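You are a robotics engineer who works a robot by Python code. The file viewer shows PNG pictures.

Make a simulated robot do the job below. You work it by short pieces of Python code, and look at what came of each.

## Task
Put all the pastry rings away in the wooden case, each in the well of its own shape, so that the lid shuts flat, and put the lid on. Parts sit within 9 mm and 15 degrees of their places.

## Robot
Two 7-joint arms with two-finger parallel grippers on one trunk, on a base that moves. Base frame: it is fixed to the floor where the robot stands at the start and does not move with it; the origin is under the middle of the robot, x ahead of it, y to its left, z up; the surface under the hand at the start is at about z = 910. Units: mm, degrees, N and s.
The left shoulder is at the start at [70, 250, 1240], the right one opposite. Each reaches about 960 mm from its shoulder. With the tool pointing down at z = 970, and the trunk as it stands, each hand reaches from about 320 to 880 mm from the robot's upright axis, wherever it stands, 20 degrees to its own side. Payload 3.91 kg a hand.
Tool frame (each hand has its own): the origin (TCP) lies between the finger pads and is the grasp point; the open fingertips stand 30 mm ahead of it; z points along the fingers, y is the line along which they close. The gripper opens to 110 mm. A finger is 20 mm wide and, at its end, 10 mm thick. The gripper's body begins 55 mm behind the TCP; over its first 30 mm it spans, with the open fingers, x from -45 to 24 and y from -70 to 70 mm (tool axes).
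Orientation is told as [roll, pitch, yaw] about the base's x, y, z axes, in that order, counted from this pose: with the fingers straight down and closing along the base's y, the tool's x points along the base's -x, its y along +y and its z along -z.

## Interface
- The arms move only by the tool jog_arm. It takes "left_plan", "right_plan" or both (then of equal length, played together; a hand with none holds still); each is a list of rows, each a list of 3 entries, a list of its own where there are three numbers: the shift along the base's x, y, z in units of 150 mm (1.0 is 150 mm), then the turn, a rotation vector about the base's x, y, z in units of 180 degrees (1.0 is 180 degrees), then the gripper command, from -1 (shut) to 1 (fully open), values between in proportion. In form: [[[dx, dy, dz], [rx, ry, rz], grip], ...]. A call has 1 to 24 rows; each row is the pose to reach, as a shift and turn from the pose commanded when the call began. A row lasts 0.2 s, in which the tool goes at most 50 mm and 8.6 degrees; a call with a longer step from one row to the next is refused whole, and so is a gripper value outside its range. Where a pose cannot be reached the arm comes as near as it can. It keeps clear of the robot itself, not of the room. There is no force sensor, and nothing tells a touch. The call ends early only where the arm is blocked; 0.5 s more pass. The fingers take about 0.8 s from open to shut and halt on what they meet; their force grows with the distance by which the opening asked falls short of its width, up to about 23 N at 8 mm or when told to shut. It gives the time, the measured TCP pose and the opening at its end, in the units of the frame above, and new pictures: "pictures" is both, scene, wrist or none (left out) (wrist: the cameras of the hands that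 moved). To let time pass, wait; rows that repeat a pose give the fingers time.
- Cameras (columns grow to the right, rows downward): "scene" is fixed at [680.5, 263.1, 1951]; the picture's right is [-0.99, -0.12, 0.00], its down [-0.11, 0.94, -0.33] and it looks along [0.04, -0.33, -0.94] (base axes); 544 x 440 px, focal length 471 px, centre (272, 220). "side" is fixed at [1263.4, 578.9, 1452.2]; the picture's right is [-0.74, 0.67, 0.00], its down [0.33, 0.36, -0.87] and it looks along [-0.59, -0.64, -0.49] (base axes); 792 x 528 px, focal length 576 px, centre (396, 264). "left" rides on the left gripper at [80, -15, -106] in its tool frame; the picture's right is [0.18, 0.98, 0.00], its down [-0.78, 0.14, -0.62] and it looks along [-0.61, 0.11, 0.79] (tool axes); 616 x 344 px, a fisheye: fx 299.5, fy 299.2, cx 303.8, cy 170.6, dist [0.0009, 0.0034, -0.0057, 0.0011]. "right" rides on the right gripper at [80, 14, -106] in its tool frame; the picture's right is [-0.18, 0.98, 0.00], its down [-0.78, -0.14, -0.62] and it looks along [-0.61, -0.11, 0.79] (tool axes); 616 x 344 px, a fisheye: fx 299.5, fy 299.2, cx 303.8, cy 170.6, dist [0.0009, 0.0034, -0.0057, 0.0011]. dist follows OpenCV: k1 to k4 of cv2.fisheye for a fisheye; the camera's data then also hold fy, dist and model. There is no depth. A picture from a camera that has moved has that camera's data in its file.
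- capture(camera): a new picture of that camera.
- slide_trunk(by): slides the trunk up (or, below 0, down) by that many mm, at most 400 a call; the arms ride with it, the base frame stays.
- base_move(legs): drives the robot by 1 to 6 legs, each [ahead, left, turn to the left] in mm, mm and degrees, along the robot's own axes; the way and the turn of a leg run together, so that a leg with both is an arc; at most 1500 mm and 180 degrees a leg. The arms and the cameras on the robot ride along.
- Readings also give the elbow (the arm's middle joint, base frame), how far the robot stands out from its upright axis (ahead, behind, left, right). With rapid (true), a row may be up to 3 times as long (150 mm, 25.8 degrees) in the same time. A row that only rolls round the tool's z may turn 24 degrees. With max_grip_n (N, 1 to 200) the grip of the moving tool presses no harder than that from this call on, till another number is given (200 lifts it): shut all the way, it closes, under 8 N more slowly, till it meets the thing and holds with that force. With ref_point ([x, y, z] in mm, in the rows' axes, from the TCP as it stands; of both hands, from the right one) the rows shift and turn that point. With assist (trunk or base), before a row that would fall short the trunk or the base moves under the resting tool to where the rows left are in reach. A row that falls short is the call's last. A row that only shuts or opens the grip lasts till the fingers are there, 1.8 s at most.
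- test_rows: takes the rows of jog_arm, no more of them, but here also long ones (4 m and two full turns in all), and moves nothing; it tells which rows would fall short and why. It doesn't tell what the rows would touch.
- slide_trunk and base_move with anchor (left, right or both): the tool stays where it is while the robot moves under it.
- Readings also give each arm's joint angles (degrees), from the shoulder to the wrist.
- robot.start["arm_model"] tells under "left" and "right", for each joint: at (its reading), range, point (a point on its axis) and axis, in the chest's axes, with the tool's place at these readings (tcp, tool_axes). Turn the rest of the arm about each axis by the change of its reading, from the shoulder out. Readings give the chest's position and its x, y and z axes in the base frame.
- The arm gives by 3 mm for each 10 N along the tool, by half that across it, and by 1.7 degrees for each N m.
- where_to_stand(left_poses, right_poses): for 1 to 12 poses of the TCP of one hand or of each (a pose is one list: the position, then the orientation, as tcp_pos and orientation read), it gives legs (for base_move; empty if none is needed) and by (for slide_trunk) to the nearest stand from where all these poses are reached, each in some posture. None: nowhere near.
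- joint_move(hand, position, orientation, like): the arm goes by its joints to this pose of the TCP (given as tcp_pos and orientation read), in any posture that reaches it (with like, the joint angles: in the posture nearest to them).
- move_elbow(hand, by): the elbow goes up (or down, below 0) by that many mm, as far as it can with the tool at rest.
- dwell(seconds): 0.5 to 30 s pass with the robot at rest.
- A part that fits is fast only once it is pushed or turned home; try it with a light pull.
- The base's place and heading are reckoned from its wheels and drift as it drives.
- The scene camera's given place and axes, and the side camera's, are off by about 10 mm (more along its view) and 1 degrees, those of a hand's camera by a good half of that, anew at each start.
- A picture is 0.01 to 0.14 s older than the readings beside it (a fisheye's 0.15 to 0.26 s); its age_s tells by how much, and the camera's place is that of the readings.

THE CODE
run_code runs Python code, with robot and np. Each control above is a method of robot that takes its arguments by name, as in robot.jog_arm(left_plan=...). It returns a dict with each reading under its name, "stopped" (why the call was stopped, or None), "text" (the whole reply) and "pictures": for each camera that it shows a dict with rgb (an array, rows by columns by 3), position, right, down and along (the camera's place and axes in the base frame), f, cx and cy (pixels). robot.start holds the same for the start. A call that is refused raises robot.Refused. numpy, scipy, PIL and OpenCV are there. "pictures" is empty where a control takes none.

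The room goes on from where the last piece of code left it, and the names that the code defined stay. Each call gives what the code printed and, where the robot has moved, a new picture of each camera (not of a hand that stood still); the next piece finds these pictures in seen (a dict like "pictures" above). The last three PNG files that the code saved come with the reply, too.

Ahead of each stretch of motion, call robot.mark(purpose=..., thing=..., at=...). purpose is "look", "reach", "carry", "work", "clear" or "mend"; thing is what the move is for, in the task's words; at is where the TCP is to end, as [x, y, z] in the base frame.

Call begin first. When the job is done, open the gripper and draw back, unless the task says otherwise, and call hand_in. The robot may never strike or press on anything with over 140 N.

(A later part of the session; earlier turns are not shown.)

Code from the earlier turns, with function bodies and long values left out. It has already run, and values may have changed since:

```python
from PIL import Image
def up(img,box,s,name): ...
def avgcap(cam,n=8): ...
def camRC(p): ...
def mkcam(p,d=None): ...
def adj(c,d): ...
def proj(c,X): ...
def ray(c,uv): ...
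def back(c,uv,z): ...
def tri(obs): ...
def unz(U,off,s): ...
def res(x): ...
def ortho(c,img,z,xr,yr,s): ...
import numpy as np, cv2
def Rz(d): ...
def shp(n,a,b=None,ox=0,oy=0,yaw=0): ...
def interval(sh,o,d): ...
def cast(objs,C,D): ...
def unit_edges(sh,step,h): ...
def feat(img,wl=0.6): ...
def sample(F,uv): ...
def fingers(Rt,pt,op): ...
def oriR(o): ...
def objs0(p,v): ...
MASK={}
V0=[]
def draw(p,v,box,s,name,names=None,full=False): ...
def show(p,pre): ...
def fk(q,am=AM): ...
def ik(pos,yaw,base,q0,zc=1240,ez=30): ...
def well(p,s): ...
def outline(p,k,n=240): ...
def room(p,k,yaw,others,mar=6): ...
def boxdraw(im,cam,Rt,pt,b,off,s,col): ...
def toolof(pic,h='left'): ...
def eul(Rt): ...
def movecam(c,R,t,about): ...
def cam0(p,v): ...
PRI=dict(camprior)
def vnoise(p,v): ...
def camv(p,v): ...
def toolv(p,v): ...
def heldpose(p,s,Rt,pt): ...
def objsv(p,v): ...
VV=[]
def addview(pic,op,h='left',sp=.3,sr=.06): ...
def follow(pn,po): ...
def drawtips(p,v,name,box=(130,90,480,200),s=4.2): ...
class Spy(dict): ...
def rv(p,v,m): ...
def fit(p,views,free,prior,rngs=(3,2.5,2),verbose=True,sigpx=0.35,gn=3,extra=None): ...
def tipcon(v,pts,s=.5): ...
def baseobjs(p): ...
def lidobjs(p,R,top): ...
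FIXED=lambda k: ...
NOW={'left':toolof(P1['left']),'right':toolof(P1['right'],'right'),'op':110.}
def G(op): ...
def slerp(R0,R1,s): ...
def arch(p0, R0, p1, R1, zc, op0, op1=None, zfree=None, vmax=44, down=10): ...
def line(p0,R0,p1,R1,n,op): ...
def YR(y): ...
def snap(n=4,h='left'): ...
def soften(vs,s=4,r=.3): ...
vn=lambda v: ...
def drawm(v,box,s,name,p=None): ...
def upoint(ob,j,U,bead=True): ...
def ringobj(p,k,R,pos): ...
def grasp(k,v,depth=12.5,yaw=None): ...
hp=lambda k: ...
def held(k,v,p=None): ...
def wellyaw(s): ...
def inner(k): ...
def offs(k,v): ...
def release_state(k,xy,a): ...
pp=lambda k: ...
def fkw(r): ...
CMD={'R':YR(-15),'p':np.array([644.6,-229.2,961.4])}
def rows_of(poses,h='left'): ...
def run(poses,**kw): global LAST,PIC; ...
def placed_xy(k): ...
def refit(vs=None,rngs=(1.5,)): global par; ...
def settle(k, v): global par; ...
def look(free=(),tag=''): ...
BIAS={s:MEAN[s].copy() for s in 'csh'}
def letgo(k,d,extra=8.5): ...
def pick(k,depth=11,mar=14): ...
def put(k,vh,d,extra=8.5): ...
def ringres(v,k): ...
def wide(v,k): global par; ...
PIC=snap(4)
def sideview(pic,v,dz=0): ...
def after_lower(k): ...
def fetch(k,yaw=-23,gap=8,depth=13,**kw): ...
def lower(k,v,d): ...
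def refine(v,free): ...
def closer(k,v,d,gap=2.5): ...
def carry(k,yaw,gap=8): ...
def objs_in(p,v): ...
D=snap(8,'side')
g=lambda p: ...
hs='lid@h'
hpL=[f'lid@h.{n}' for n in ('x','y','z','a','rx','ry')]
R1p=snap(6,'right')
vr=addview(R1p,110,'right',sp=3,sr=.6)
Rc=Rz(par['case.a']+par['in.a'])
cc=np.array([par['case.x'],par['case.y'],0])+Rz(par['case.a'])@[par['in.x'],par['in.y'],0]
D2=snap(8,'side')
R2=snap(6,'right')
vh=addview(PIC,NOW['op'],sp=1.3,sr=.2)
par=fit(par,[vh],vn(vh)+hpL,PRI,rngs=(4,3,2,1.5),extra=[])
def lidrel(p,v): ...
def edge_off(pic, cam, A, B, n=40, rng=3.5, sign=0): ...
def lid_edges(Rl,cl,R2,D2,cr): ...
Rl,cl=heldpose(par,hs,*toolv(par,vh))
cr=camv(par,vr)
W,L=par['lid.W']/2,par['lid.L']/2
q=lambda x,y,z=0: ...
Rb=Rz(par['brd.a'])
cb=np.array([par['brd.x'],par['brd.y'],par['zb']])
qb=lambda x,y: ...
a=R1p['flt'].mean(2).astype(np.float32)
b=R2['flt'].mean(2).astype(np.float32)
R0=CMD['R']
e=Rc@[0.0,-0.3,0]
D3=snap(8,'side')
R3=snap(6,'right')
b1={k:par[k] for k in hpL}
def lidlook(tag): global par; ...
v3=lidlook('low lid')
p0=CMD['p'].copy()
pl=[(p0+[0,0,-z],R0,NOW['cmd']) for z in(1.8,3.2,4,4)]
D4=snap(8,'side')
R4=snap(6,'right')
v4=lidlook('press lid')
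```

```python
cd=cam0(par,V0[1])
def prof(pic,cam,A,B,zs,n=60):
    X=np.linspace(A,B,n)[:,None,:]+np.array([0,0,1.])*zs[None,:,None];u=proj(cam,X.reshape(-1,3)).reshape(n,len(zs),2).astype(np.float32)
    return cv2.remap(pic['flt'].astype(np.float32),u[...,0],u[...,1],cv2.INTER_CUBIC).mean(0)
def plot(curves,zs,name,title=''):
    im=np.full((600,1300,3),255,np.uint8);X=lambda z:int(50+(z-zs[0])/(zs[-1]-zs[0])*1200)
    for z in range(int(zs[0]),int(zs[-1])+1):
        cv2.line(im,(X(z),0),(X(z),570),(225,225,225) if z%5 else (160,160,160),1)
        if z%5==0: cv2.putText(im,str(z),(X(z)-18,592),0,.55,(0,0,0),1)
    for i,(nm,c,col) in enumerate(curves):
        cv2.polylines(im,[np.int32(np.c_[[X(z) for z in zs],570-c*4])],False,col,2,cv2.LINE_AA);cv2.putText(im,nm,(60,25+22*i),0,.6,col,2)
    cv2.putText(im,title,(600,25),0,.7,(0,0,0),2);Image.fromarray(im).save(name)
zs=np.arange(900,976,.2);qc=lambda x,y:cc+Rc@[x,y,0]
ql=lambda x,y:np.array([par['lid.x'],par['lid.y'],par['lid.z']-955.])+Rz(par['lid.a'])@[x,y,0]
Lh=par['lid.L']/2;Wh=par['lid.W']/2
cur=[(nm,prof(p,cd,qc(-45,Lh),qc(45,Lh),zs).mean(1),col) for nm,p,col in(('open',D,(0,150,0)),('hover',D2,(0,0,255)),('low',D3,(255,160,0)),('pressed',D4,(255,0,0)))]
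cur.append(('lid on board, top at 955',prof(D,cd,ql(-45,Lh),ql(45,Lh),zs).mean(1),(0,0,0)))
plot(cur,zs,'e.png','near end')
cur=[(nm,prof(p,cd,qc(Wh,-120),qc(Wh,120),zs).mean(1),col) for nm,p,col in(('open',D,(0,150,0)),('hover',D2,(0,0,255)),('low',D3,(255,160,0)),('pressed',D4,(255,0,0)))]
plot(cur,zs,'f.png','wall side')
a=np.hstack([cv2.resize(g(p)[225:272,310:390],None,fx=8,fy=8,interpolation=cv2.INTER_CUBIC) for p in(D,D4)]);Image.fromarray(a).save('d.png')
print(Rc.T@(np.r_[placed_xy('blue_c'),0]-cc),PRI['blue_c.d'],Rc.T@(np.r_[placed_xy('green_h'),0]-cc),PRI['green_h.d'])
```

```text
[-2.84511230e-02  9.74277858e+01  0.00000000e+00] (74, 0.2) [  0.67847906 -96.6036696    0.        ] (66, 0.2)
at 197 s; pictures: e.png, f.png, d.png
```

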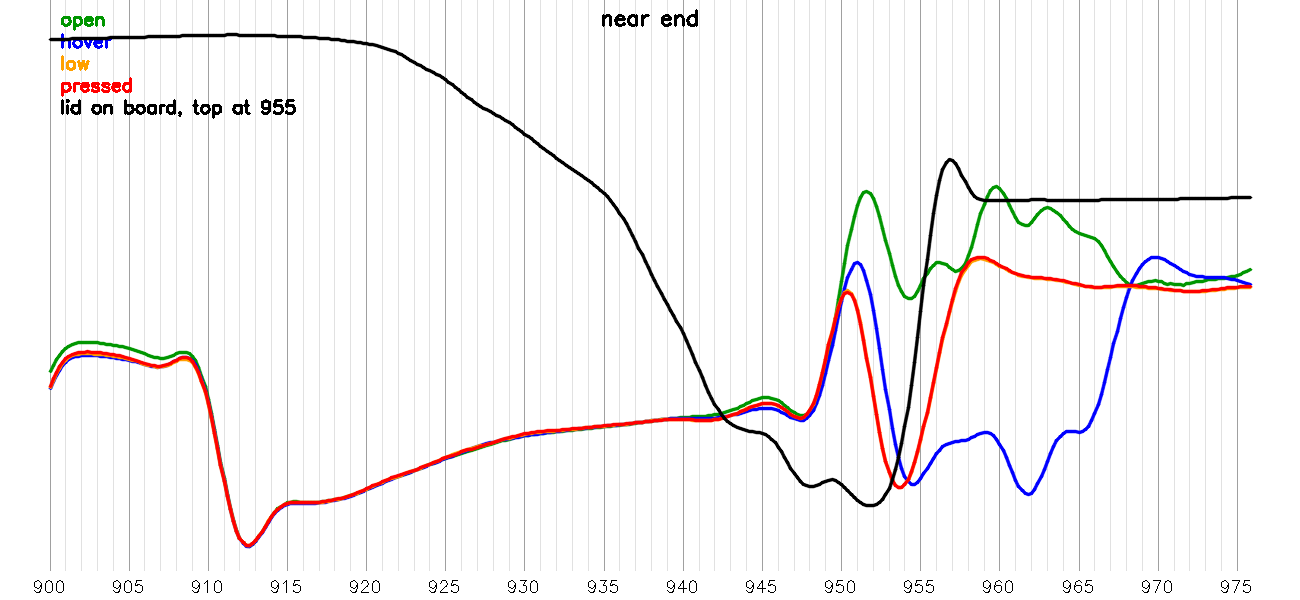

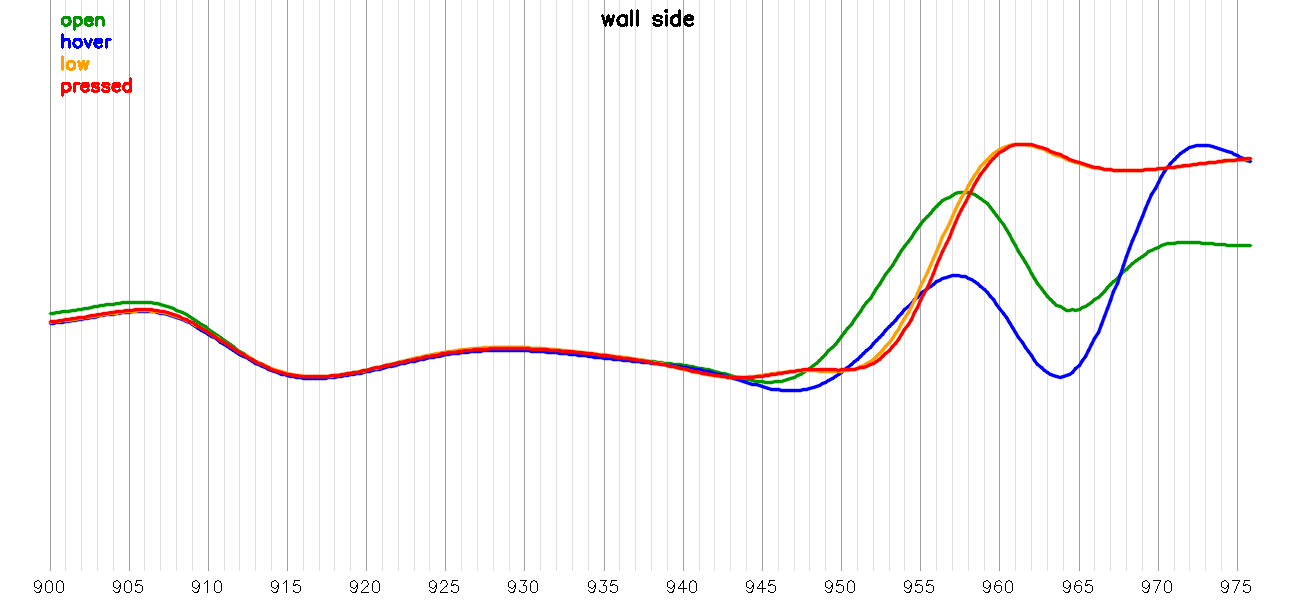

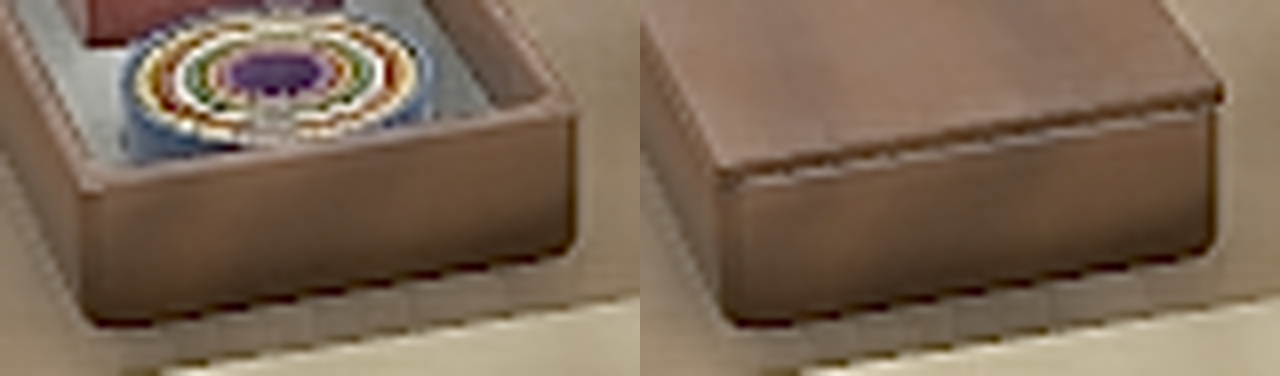

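```python
def tangents(views,side,guess,span):
    # silhouette of a case wall's top, as a ray in the wall's cross-section (u outward, z up)
    out=[];ax={'+y':(np.array([0,1.,0]),np.array([1.,0,0])),'-y':(np.array([0,-1.,0]),np.array([1.,0,0])),'+x':(np.array([1.,0,0]),np.array([0,1.,0]))}[side]
    eu,ev=Rc@ax[0],Rc@ax[1]
    for v in views:
        cam=camv(par,v);C=cam['C'];cu,cz=(C-cc)@eu,C[2]
        if cu>guess[0]-15: continue
        c=np.array([guess[0]-3.5,guess[1]-3.5]);d=c-[cu,cz];dist=np.linalg.norm(d);d/=dist;n=np.array([-d[1],d[0]]);n*=np.sign(n[1])
        s=np.arange(0,7.01,.05);vs=np.linspace(*span,40)
        X=cc+vs[:,None,None]*ev+(c[0]+s*n[0])[None,:,None]*eu+(c[1]+s*n[1])[None,:,None]*np.array([0,0,1.])
        u=proj(cam,X.reshape(-1,3)).reshape(len(vs),len(s),2).astype(np.float32)
        o=objsv(par,v);o={k:b for k,b in o.items() if b.get('block') or '@h' in v['state'].get(k,'')}
        dd=X[:,70]-C;Ld=np.linalg.norm(dd,axis=1);t,_=cast(o,C,dd/Ld[:,None])
        ok=(t>Ld)&(cv2.remap(cv2.erode(MASK['left'],np.ones((9,9),np.uint8)),u[:,70:71,0],u[:,70:71,1],cv2.INTER_NEAREST)[:,0]>0)
        if ok.sum()<12: continue
        im=cv2.remap(v['img'].astype(np.float32),u[...,0],u[...,1],cv2.INTER_CUBIC)[ok].mean((0,2))
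        gr=np.gradient(cv2.GaussianBlur(im[:,None],(0,0),4)[:,0]);i=np.argmax(gr)
        if i in(0,len(s)-1) or im[-1]-im.min()<15: continue
        p=c+s[i]*n;out.append((np.degrees(np.arctan2(-d[1],d[0])),n[0],n[1],p@n,dist))
    return np.array(out)
Vs=[v for v in VV if v['c']=='left' and v.get('tag','').split()[:1] in(['hover'],['low'],['free'],['lower'],['down']) and 'lid' not in v['tag']]
print(len(Vs),set(v.get('tag','').split()[0] for v in VV if v.get('tag')))
for side,gs,sp in(('+y',(154,951),(-40,40)),('-y',(154,951),(-40,40))):
    T=tangents(Vs,side,gs,sp);T=T[np.argsort(T[:,0])]
    base=T[:,1]*(154-3.5)+T[:,2]*(951-3.5)+3.5
    print(side,len(T));print(np.c_[T[:,0],T[:,3]-base].round(1).tolist())
    for r in (1,2,3,3.5,4):
        sol=np.linalg.lstsq(T[:,1:3],T[:,3]-r,rcond=None)[0];print(' r',r,'outer',round(sol[0]+r,2),'top',round(sol[1]+r,2),'rms',np.std(T[:,1:3]@sol+r-T[:,3]).round(3))
```

```text
58 {'free', 'down', 'press', 'low', 'hover', 'grasp'}
+y 43
[[22.1, -0.4], [22.1, -0.4], [22.2, -0.3], [22.3, -0.4], [22.3, -0.3], [22.4, -0.4], [22.5, -0.5], [22.6, -0.4], [23.0, -0.5], [23.1, -0.4], [25.9, -0.4], [27.9, -0.4], [28.1, -0.3], [28.1, -0.3], [28.2, -0.2], [28.5, -0.3], [28.6, -0.3], [29.8, -0.2], [33.2, -0.1], [33.3, -0.2], [33.6, -0.2], [33.8, -0.2], [33.9, -0.1], [33.9, -0.1], [34.1, -0.1], [34.4, -0.2], [35.2, -0.2], [35.6, -0.1], [35.6, -0.1], [36.0, -0.1], [40.8, -0.1], [40.8, -0.1], [41.3, -0.1], [41.5, -0.1], [41.5, -0.1], [41.8, -0.1], [41.8, -0.1], [42.6, -0.1], [43.0, -0.2], [44.3, -0.5], [50.3, 2.0], [50.3, 2.6], [50.3, 2.6]]
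 r 1 outer 155.46 top 948.84 rms 0.559
 r 2 outer 155.89 top 949.0 rms 0.55
 r 3 outer 156.31 top 949.17 rms 0.542
 r 3.5 outer 156.53 top 949.26 rms 0.538
 r 4 outer 156.74 top 949.34 rms 0.534
-y 38
[[35.0, -0.0], [35.7, 0.0], [35.7, 0.1], [35.9, -0.0], [36.0, 0.0], [36.5, 0.0], [36.7, 0.1], [36.8, 0.0], [37.5, 0.0], [38.1, -0.0], [38.1, 0.0], [38.4, 0.0], [43.2, -0.2], [43.3, -0.1], [43.8, -0.1], [44.0, -0.1], [44.1, -0.2], [44.1, -0.2], [44.5, -0.2], [44.9, -0.2], [66.3, 0.2], [66.5, -0.0], [66.7, 0.2], [67.1, 0.1], [67.2, 0.3], [67.2, 0.0], [67.3, 0.1], [67.3, -0.2], [67.5, -0.0], [67.8, 0.1], [70.8, 0.2], [71.2, 0.3], [71.4, 0.3], [71.5, 0.2], [71.5, 0.2], [71.9, 0.2], [72.3, 0.2], [72.7, 0.3]]
 r 1 outer 153.86 top 949.74 rms 0.148
 r 2 outer 154.02 top 950.13 rms 0.136
 r 3 outer 154.19 top 950.52 rms 0.125
 r 3.5 outer 154.27 top 950.71 rms 0.12
 r 4 outer 154.35 top 950.91 rms 0.114
at 197 s; pictures: none, as the robot has not moved
```

```python
p0=CMD['p'].copy();p1=p0+[0,0,6.5];p2=np.array([615.,-165,1120])
pl=[(p0+[0,0,4],R0,NOW['cmd']),(p1,R0,NOW['cmd']),(p1,R0,56)]
t=np.linspace(0,1,9)[1:];s=t*t*(3-2*t)*.7+.3*t;c1=p1+[0,0,95]
for f in s: pl.append(((1-f)**2*p1+2*f*(1-f)*c1+f*f*p2,R0,110))
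print([np.round(p).tolist() for p,_,_ in pl],np.round([np.linalg.norm(b[0]-a[0]) for a,b in zip(pl,pl[1:])]))
t=robot.test_rows(left_plan=rows_of(pl))['text'];print(t);assert 'every row is in reach' in t
robot.mark(purpose='clear',thing='lid',at=p2.tolist())
NOW['cmd']=110;run(pl)
S5=snap(8,'scene');D5=snap(8,'side');R5=snap(6,'right')
up(g(R5),(400,0,616,130),6,'r.png');up(g(D5),(270,150,410,290),7,'d.png');up(g(S5),(265,70,390,215),7,'s.png')
```

```text
[[606.0, -320.0, 989.0], [606.0, -320.0, 992.0], [606.0, -320.0, 992.0], [606.0, -319.0, 1004.0], [607.0, -314.0, 1025.0], [607.0, -302.0, 1048.0], [609.0, -281.0, 1071.0], [610.0, -251.0, 1091.0], [612.0, -217.0, 1106.0], [614.0, -185.0, 1115.0], [615.0, -165.0, 1120.0]] [ 2.  0. 13. 21. 27. 31. 36. 37. 33. 21.]
every row is in reach
rows 11 t 199.6 open 109.8 elbow [821.3, 144.0, 1277.5] q [95.2, 11.9, -83.9, 114.1, -82.4, 94.7, -74.8]
at 200 s; pictures: scene, left, side, r.png, d.png, s.png
```

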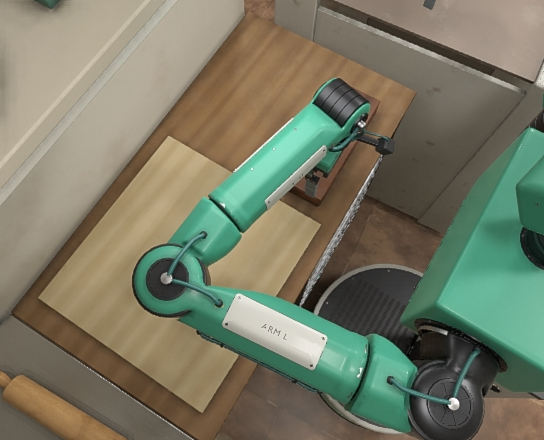

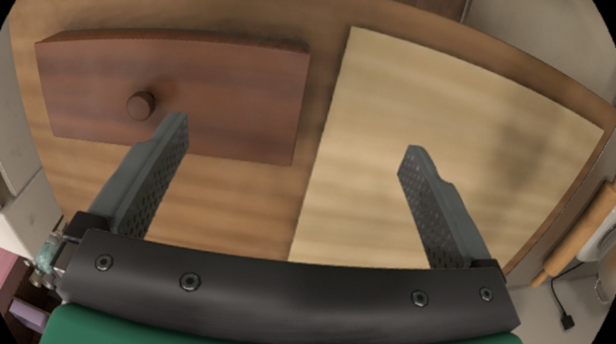

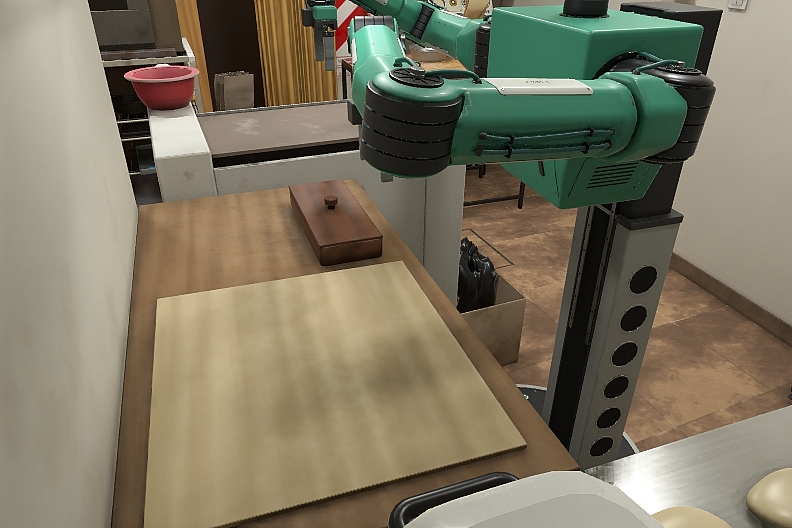

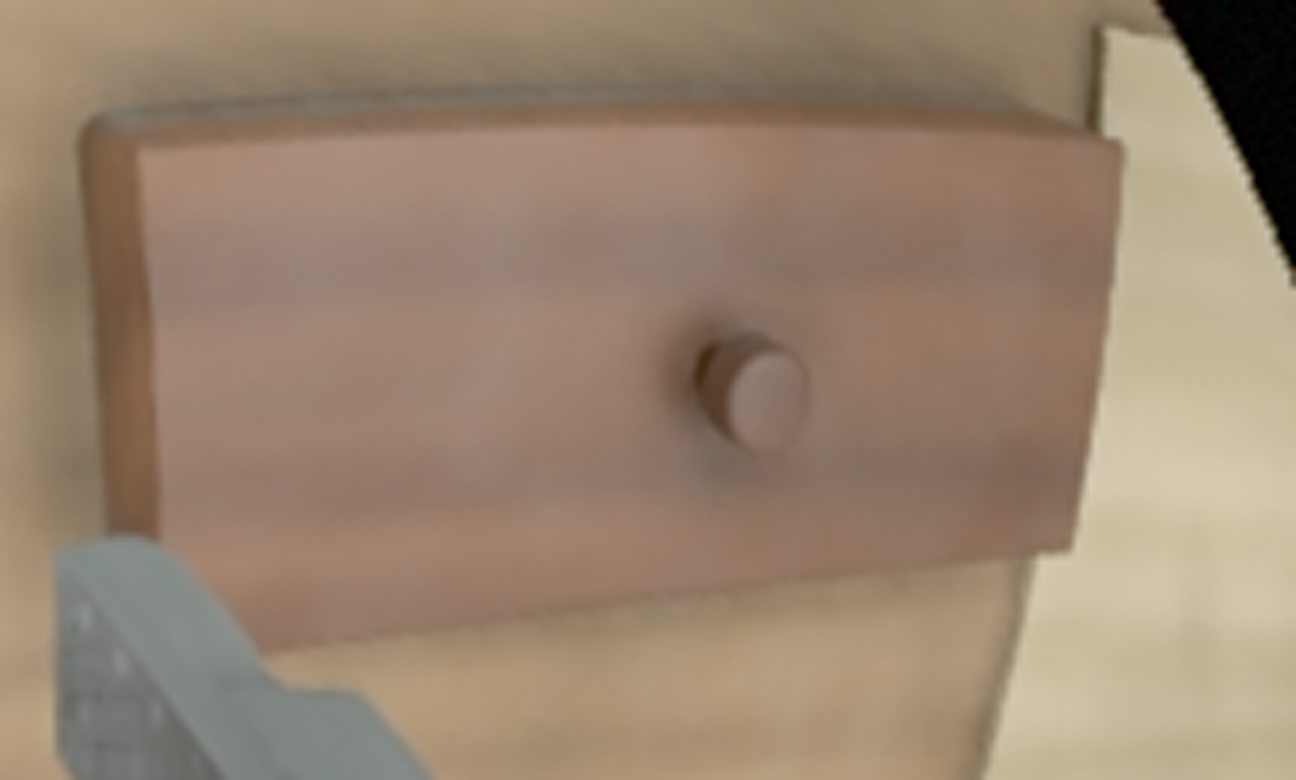

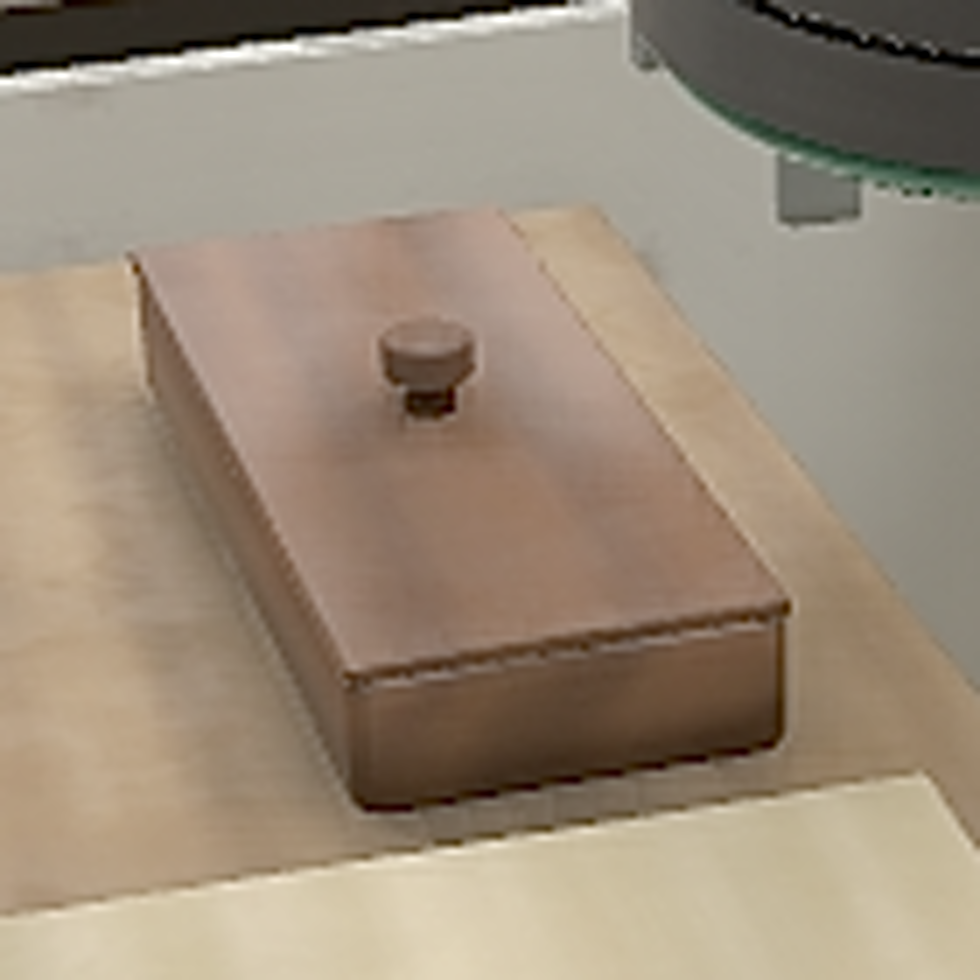

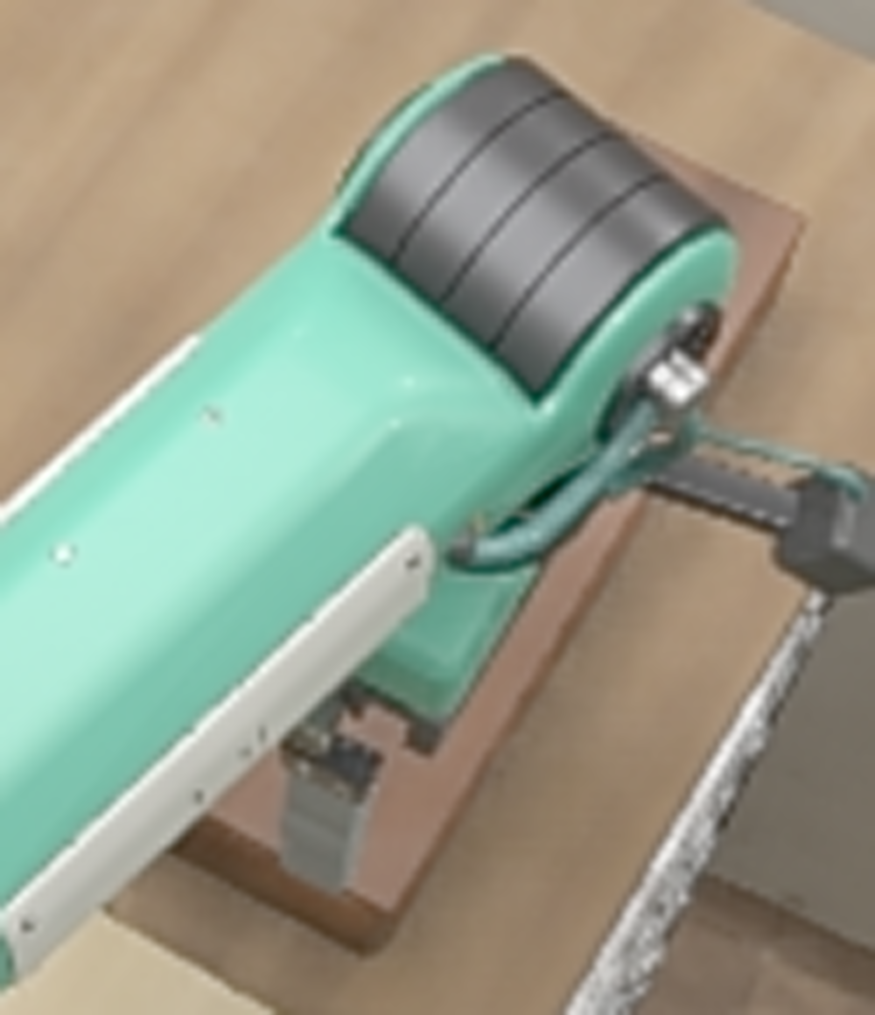

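```python
cl=cc+[0,0,955.8]
lid_edges(Rc,cl,R5,D5,cr)
zs=np.arange(945,965,.1)
for nm,A,B in(('near end, robot side',qc(-50,Lh),qc(-15,Lh)),('near end, wall side',qc(15,Lh),qc(50,Lh)),('wall side, near',qc(Wh,60),qc(Wh,140)),('wall side, middle',qc(Wh,-40),qc(Wh,40)),('wall side, far',qc(Wh,-140),qc(Wh,-60))):
    r=[]
    for p in(D4,D5):
        c=prof(p,cd,A,B,zs).mean(1);gr=np.gradient(cv2.GaussianBlur(c[:,None],(0,0),5)[:,0]);gr[zs<953]=0;r.append(round(float(zs[np.argmax(gr)]),1))
    print(nm,'lid top pressed / released',r)
```

```text
R far side     off -1.20 px  J(px/mm) [-0.59 -0.   -0.33] [89 87 85 82 78 75 74 75 77 78 79 79 80]
R +y end       off -0.60 px  J(px/mm) [-0.    0.34  0.41] [ 71  69  69  72  87 113 136 145 145 143 143 142 142]
R +y end b     off -0.70 px  J(px/mm) [-0.    0.35  0.42] [ 70  69  68  76  92 112 125 131 131 130 130 131 132]
R -y end       off -0.90 px  J(px/mm) [-0.    0.7   0.25] [53 53 54 59 68 78 84 87 87 87 87 87 87]
R near side    off -0.30 px  J(px/mm) [-0.68 -0.   -0.16] [87 87 88 86 83 77 69 63 60 58 57 55 55]
D robot side   off +0.20 px  J(px/mm) [-0.41 -0.    0.25] [100 100 100 100  94  88  98 120 128 122 119 118 118]
D -y end       off +0.60 px  J(px/mm) [ 0.   -0.16  0.41] [116 117 117 117 117 117 116 117 119 120 120 120 120]
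D +y end       off +0.10 px  J(px/mm) [ 0.   -0.25  0.47] [58 65 51 30 22 29 48 70 82 84 82 79 78]
D far side     off +0.00 px  J(px/mm) [-0.46 -0.    0.17] [ 60  55  52  51  49  58  84 109 114 108 105 105 105]
near end, robot side lid top pressed / released [955.7, 956.1]
near end, wall side lid top pressed / released [955.6, 955.8]
wall side, near lid top pressed / released [956.3, 955.3]
wall side, middle lid top pressed / released [956.4, 955.9]
wall side, far lid top pressed / released [956.4, 955.8]
at 200 s; pictures: none, as the robot has not moved
```

Request:
hand_in()

```text
Handed in.
```

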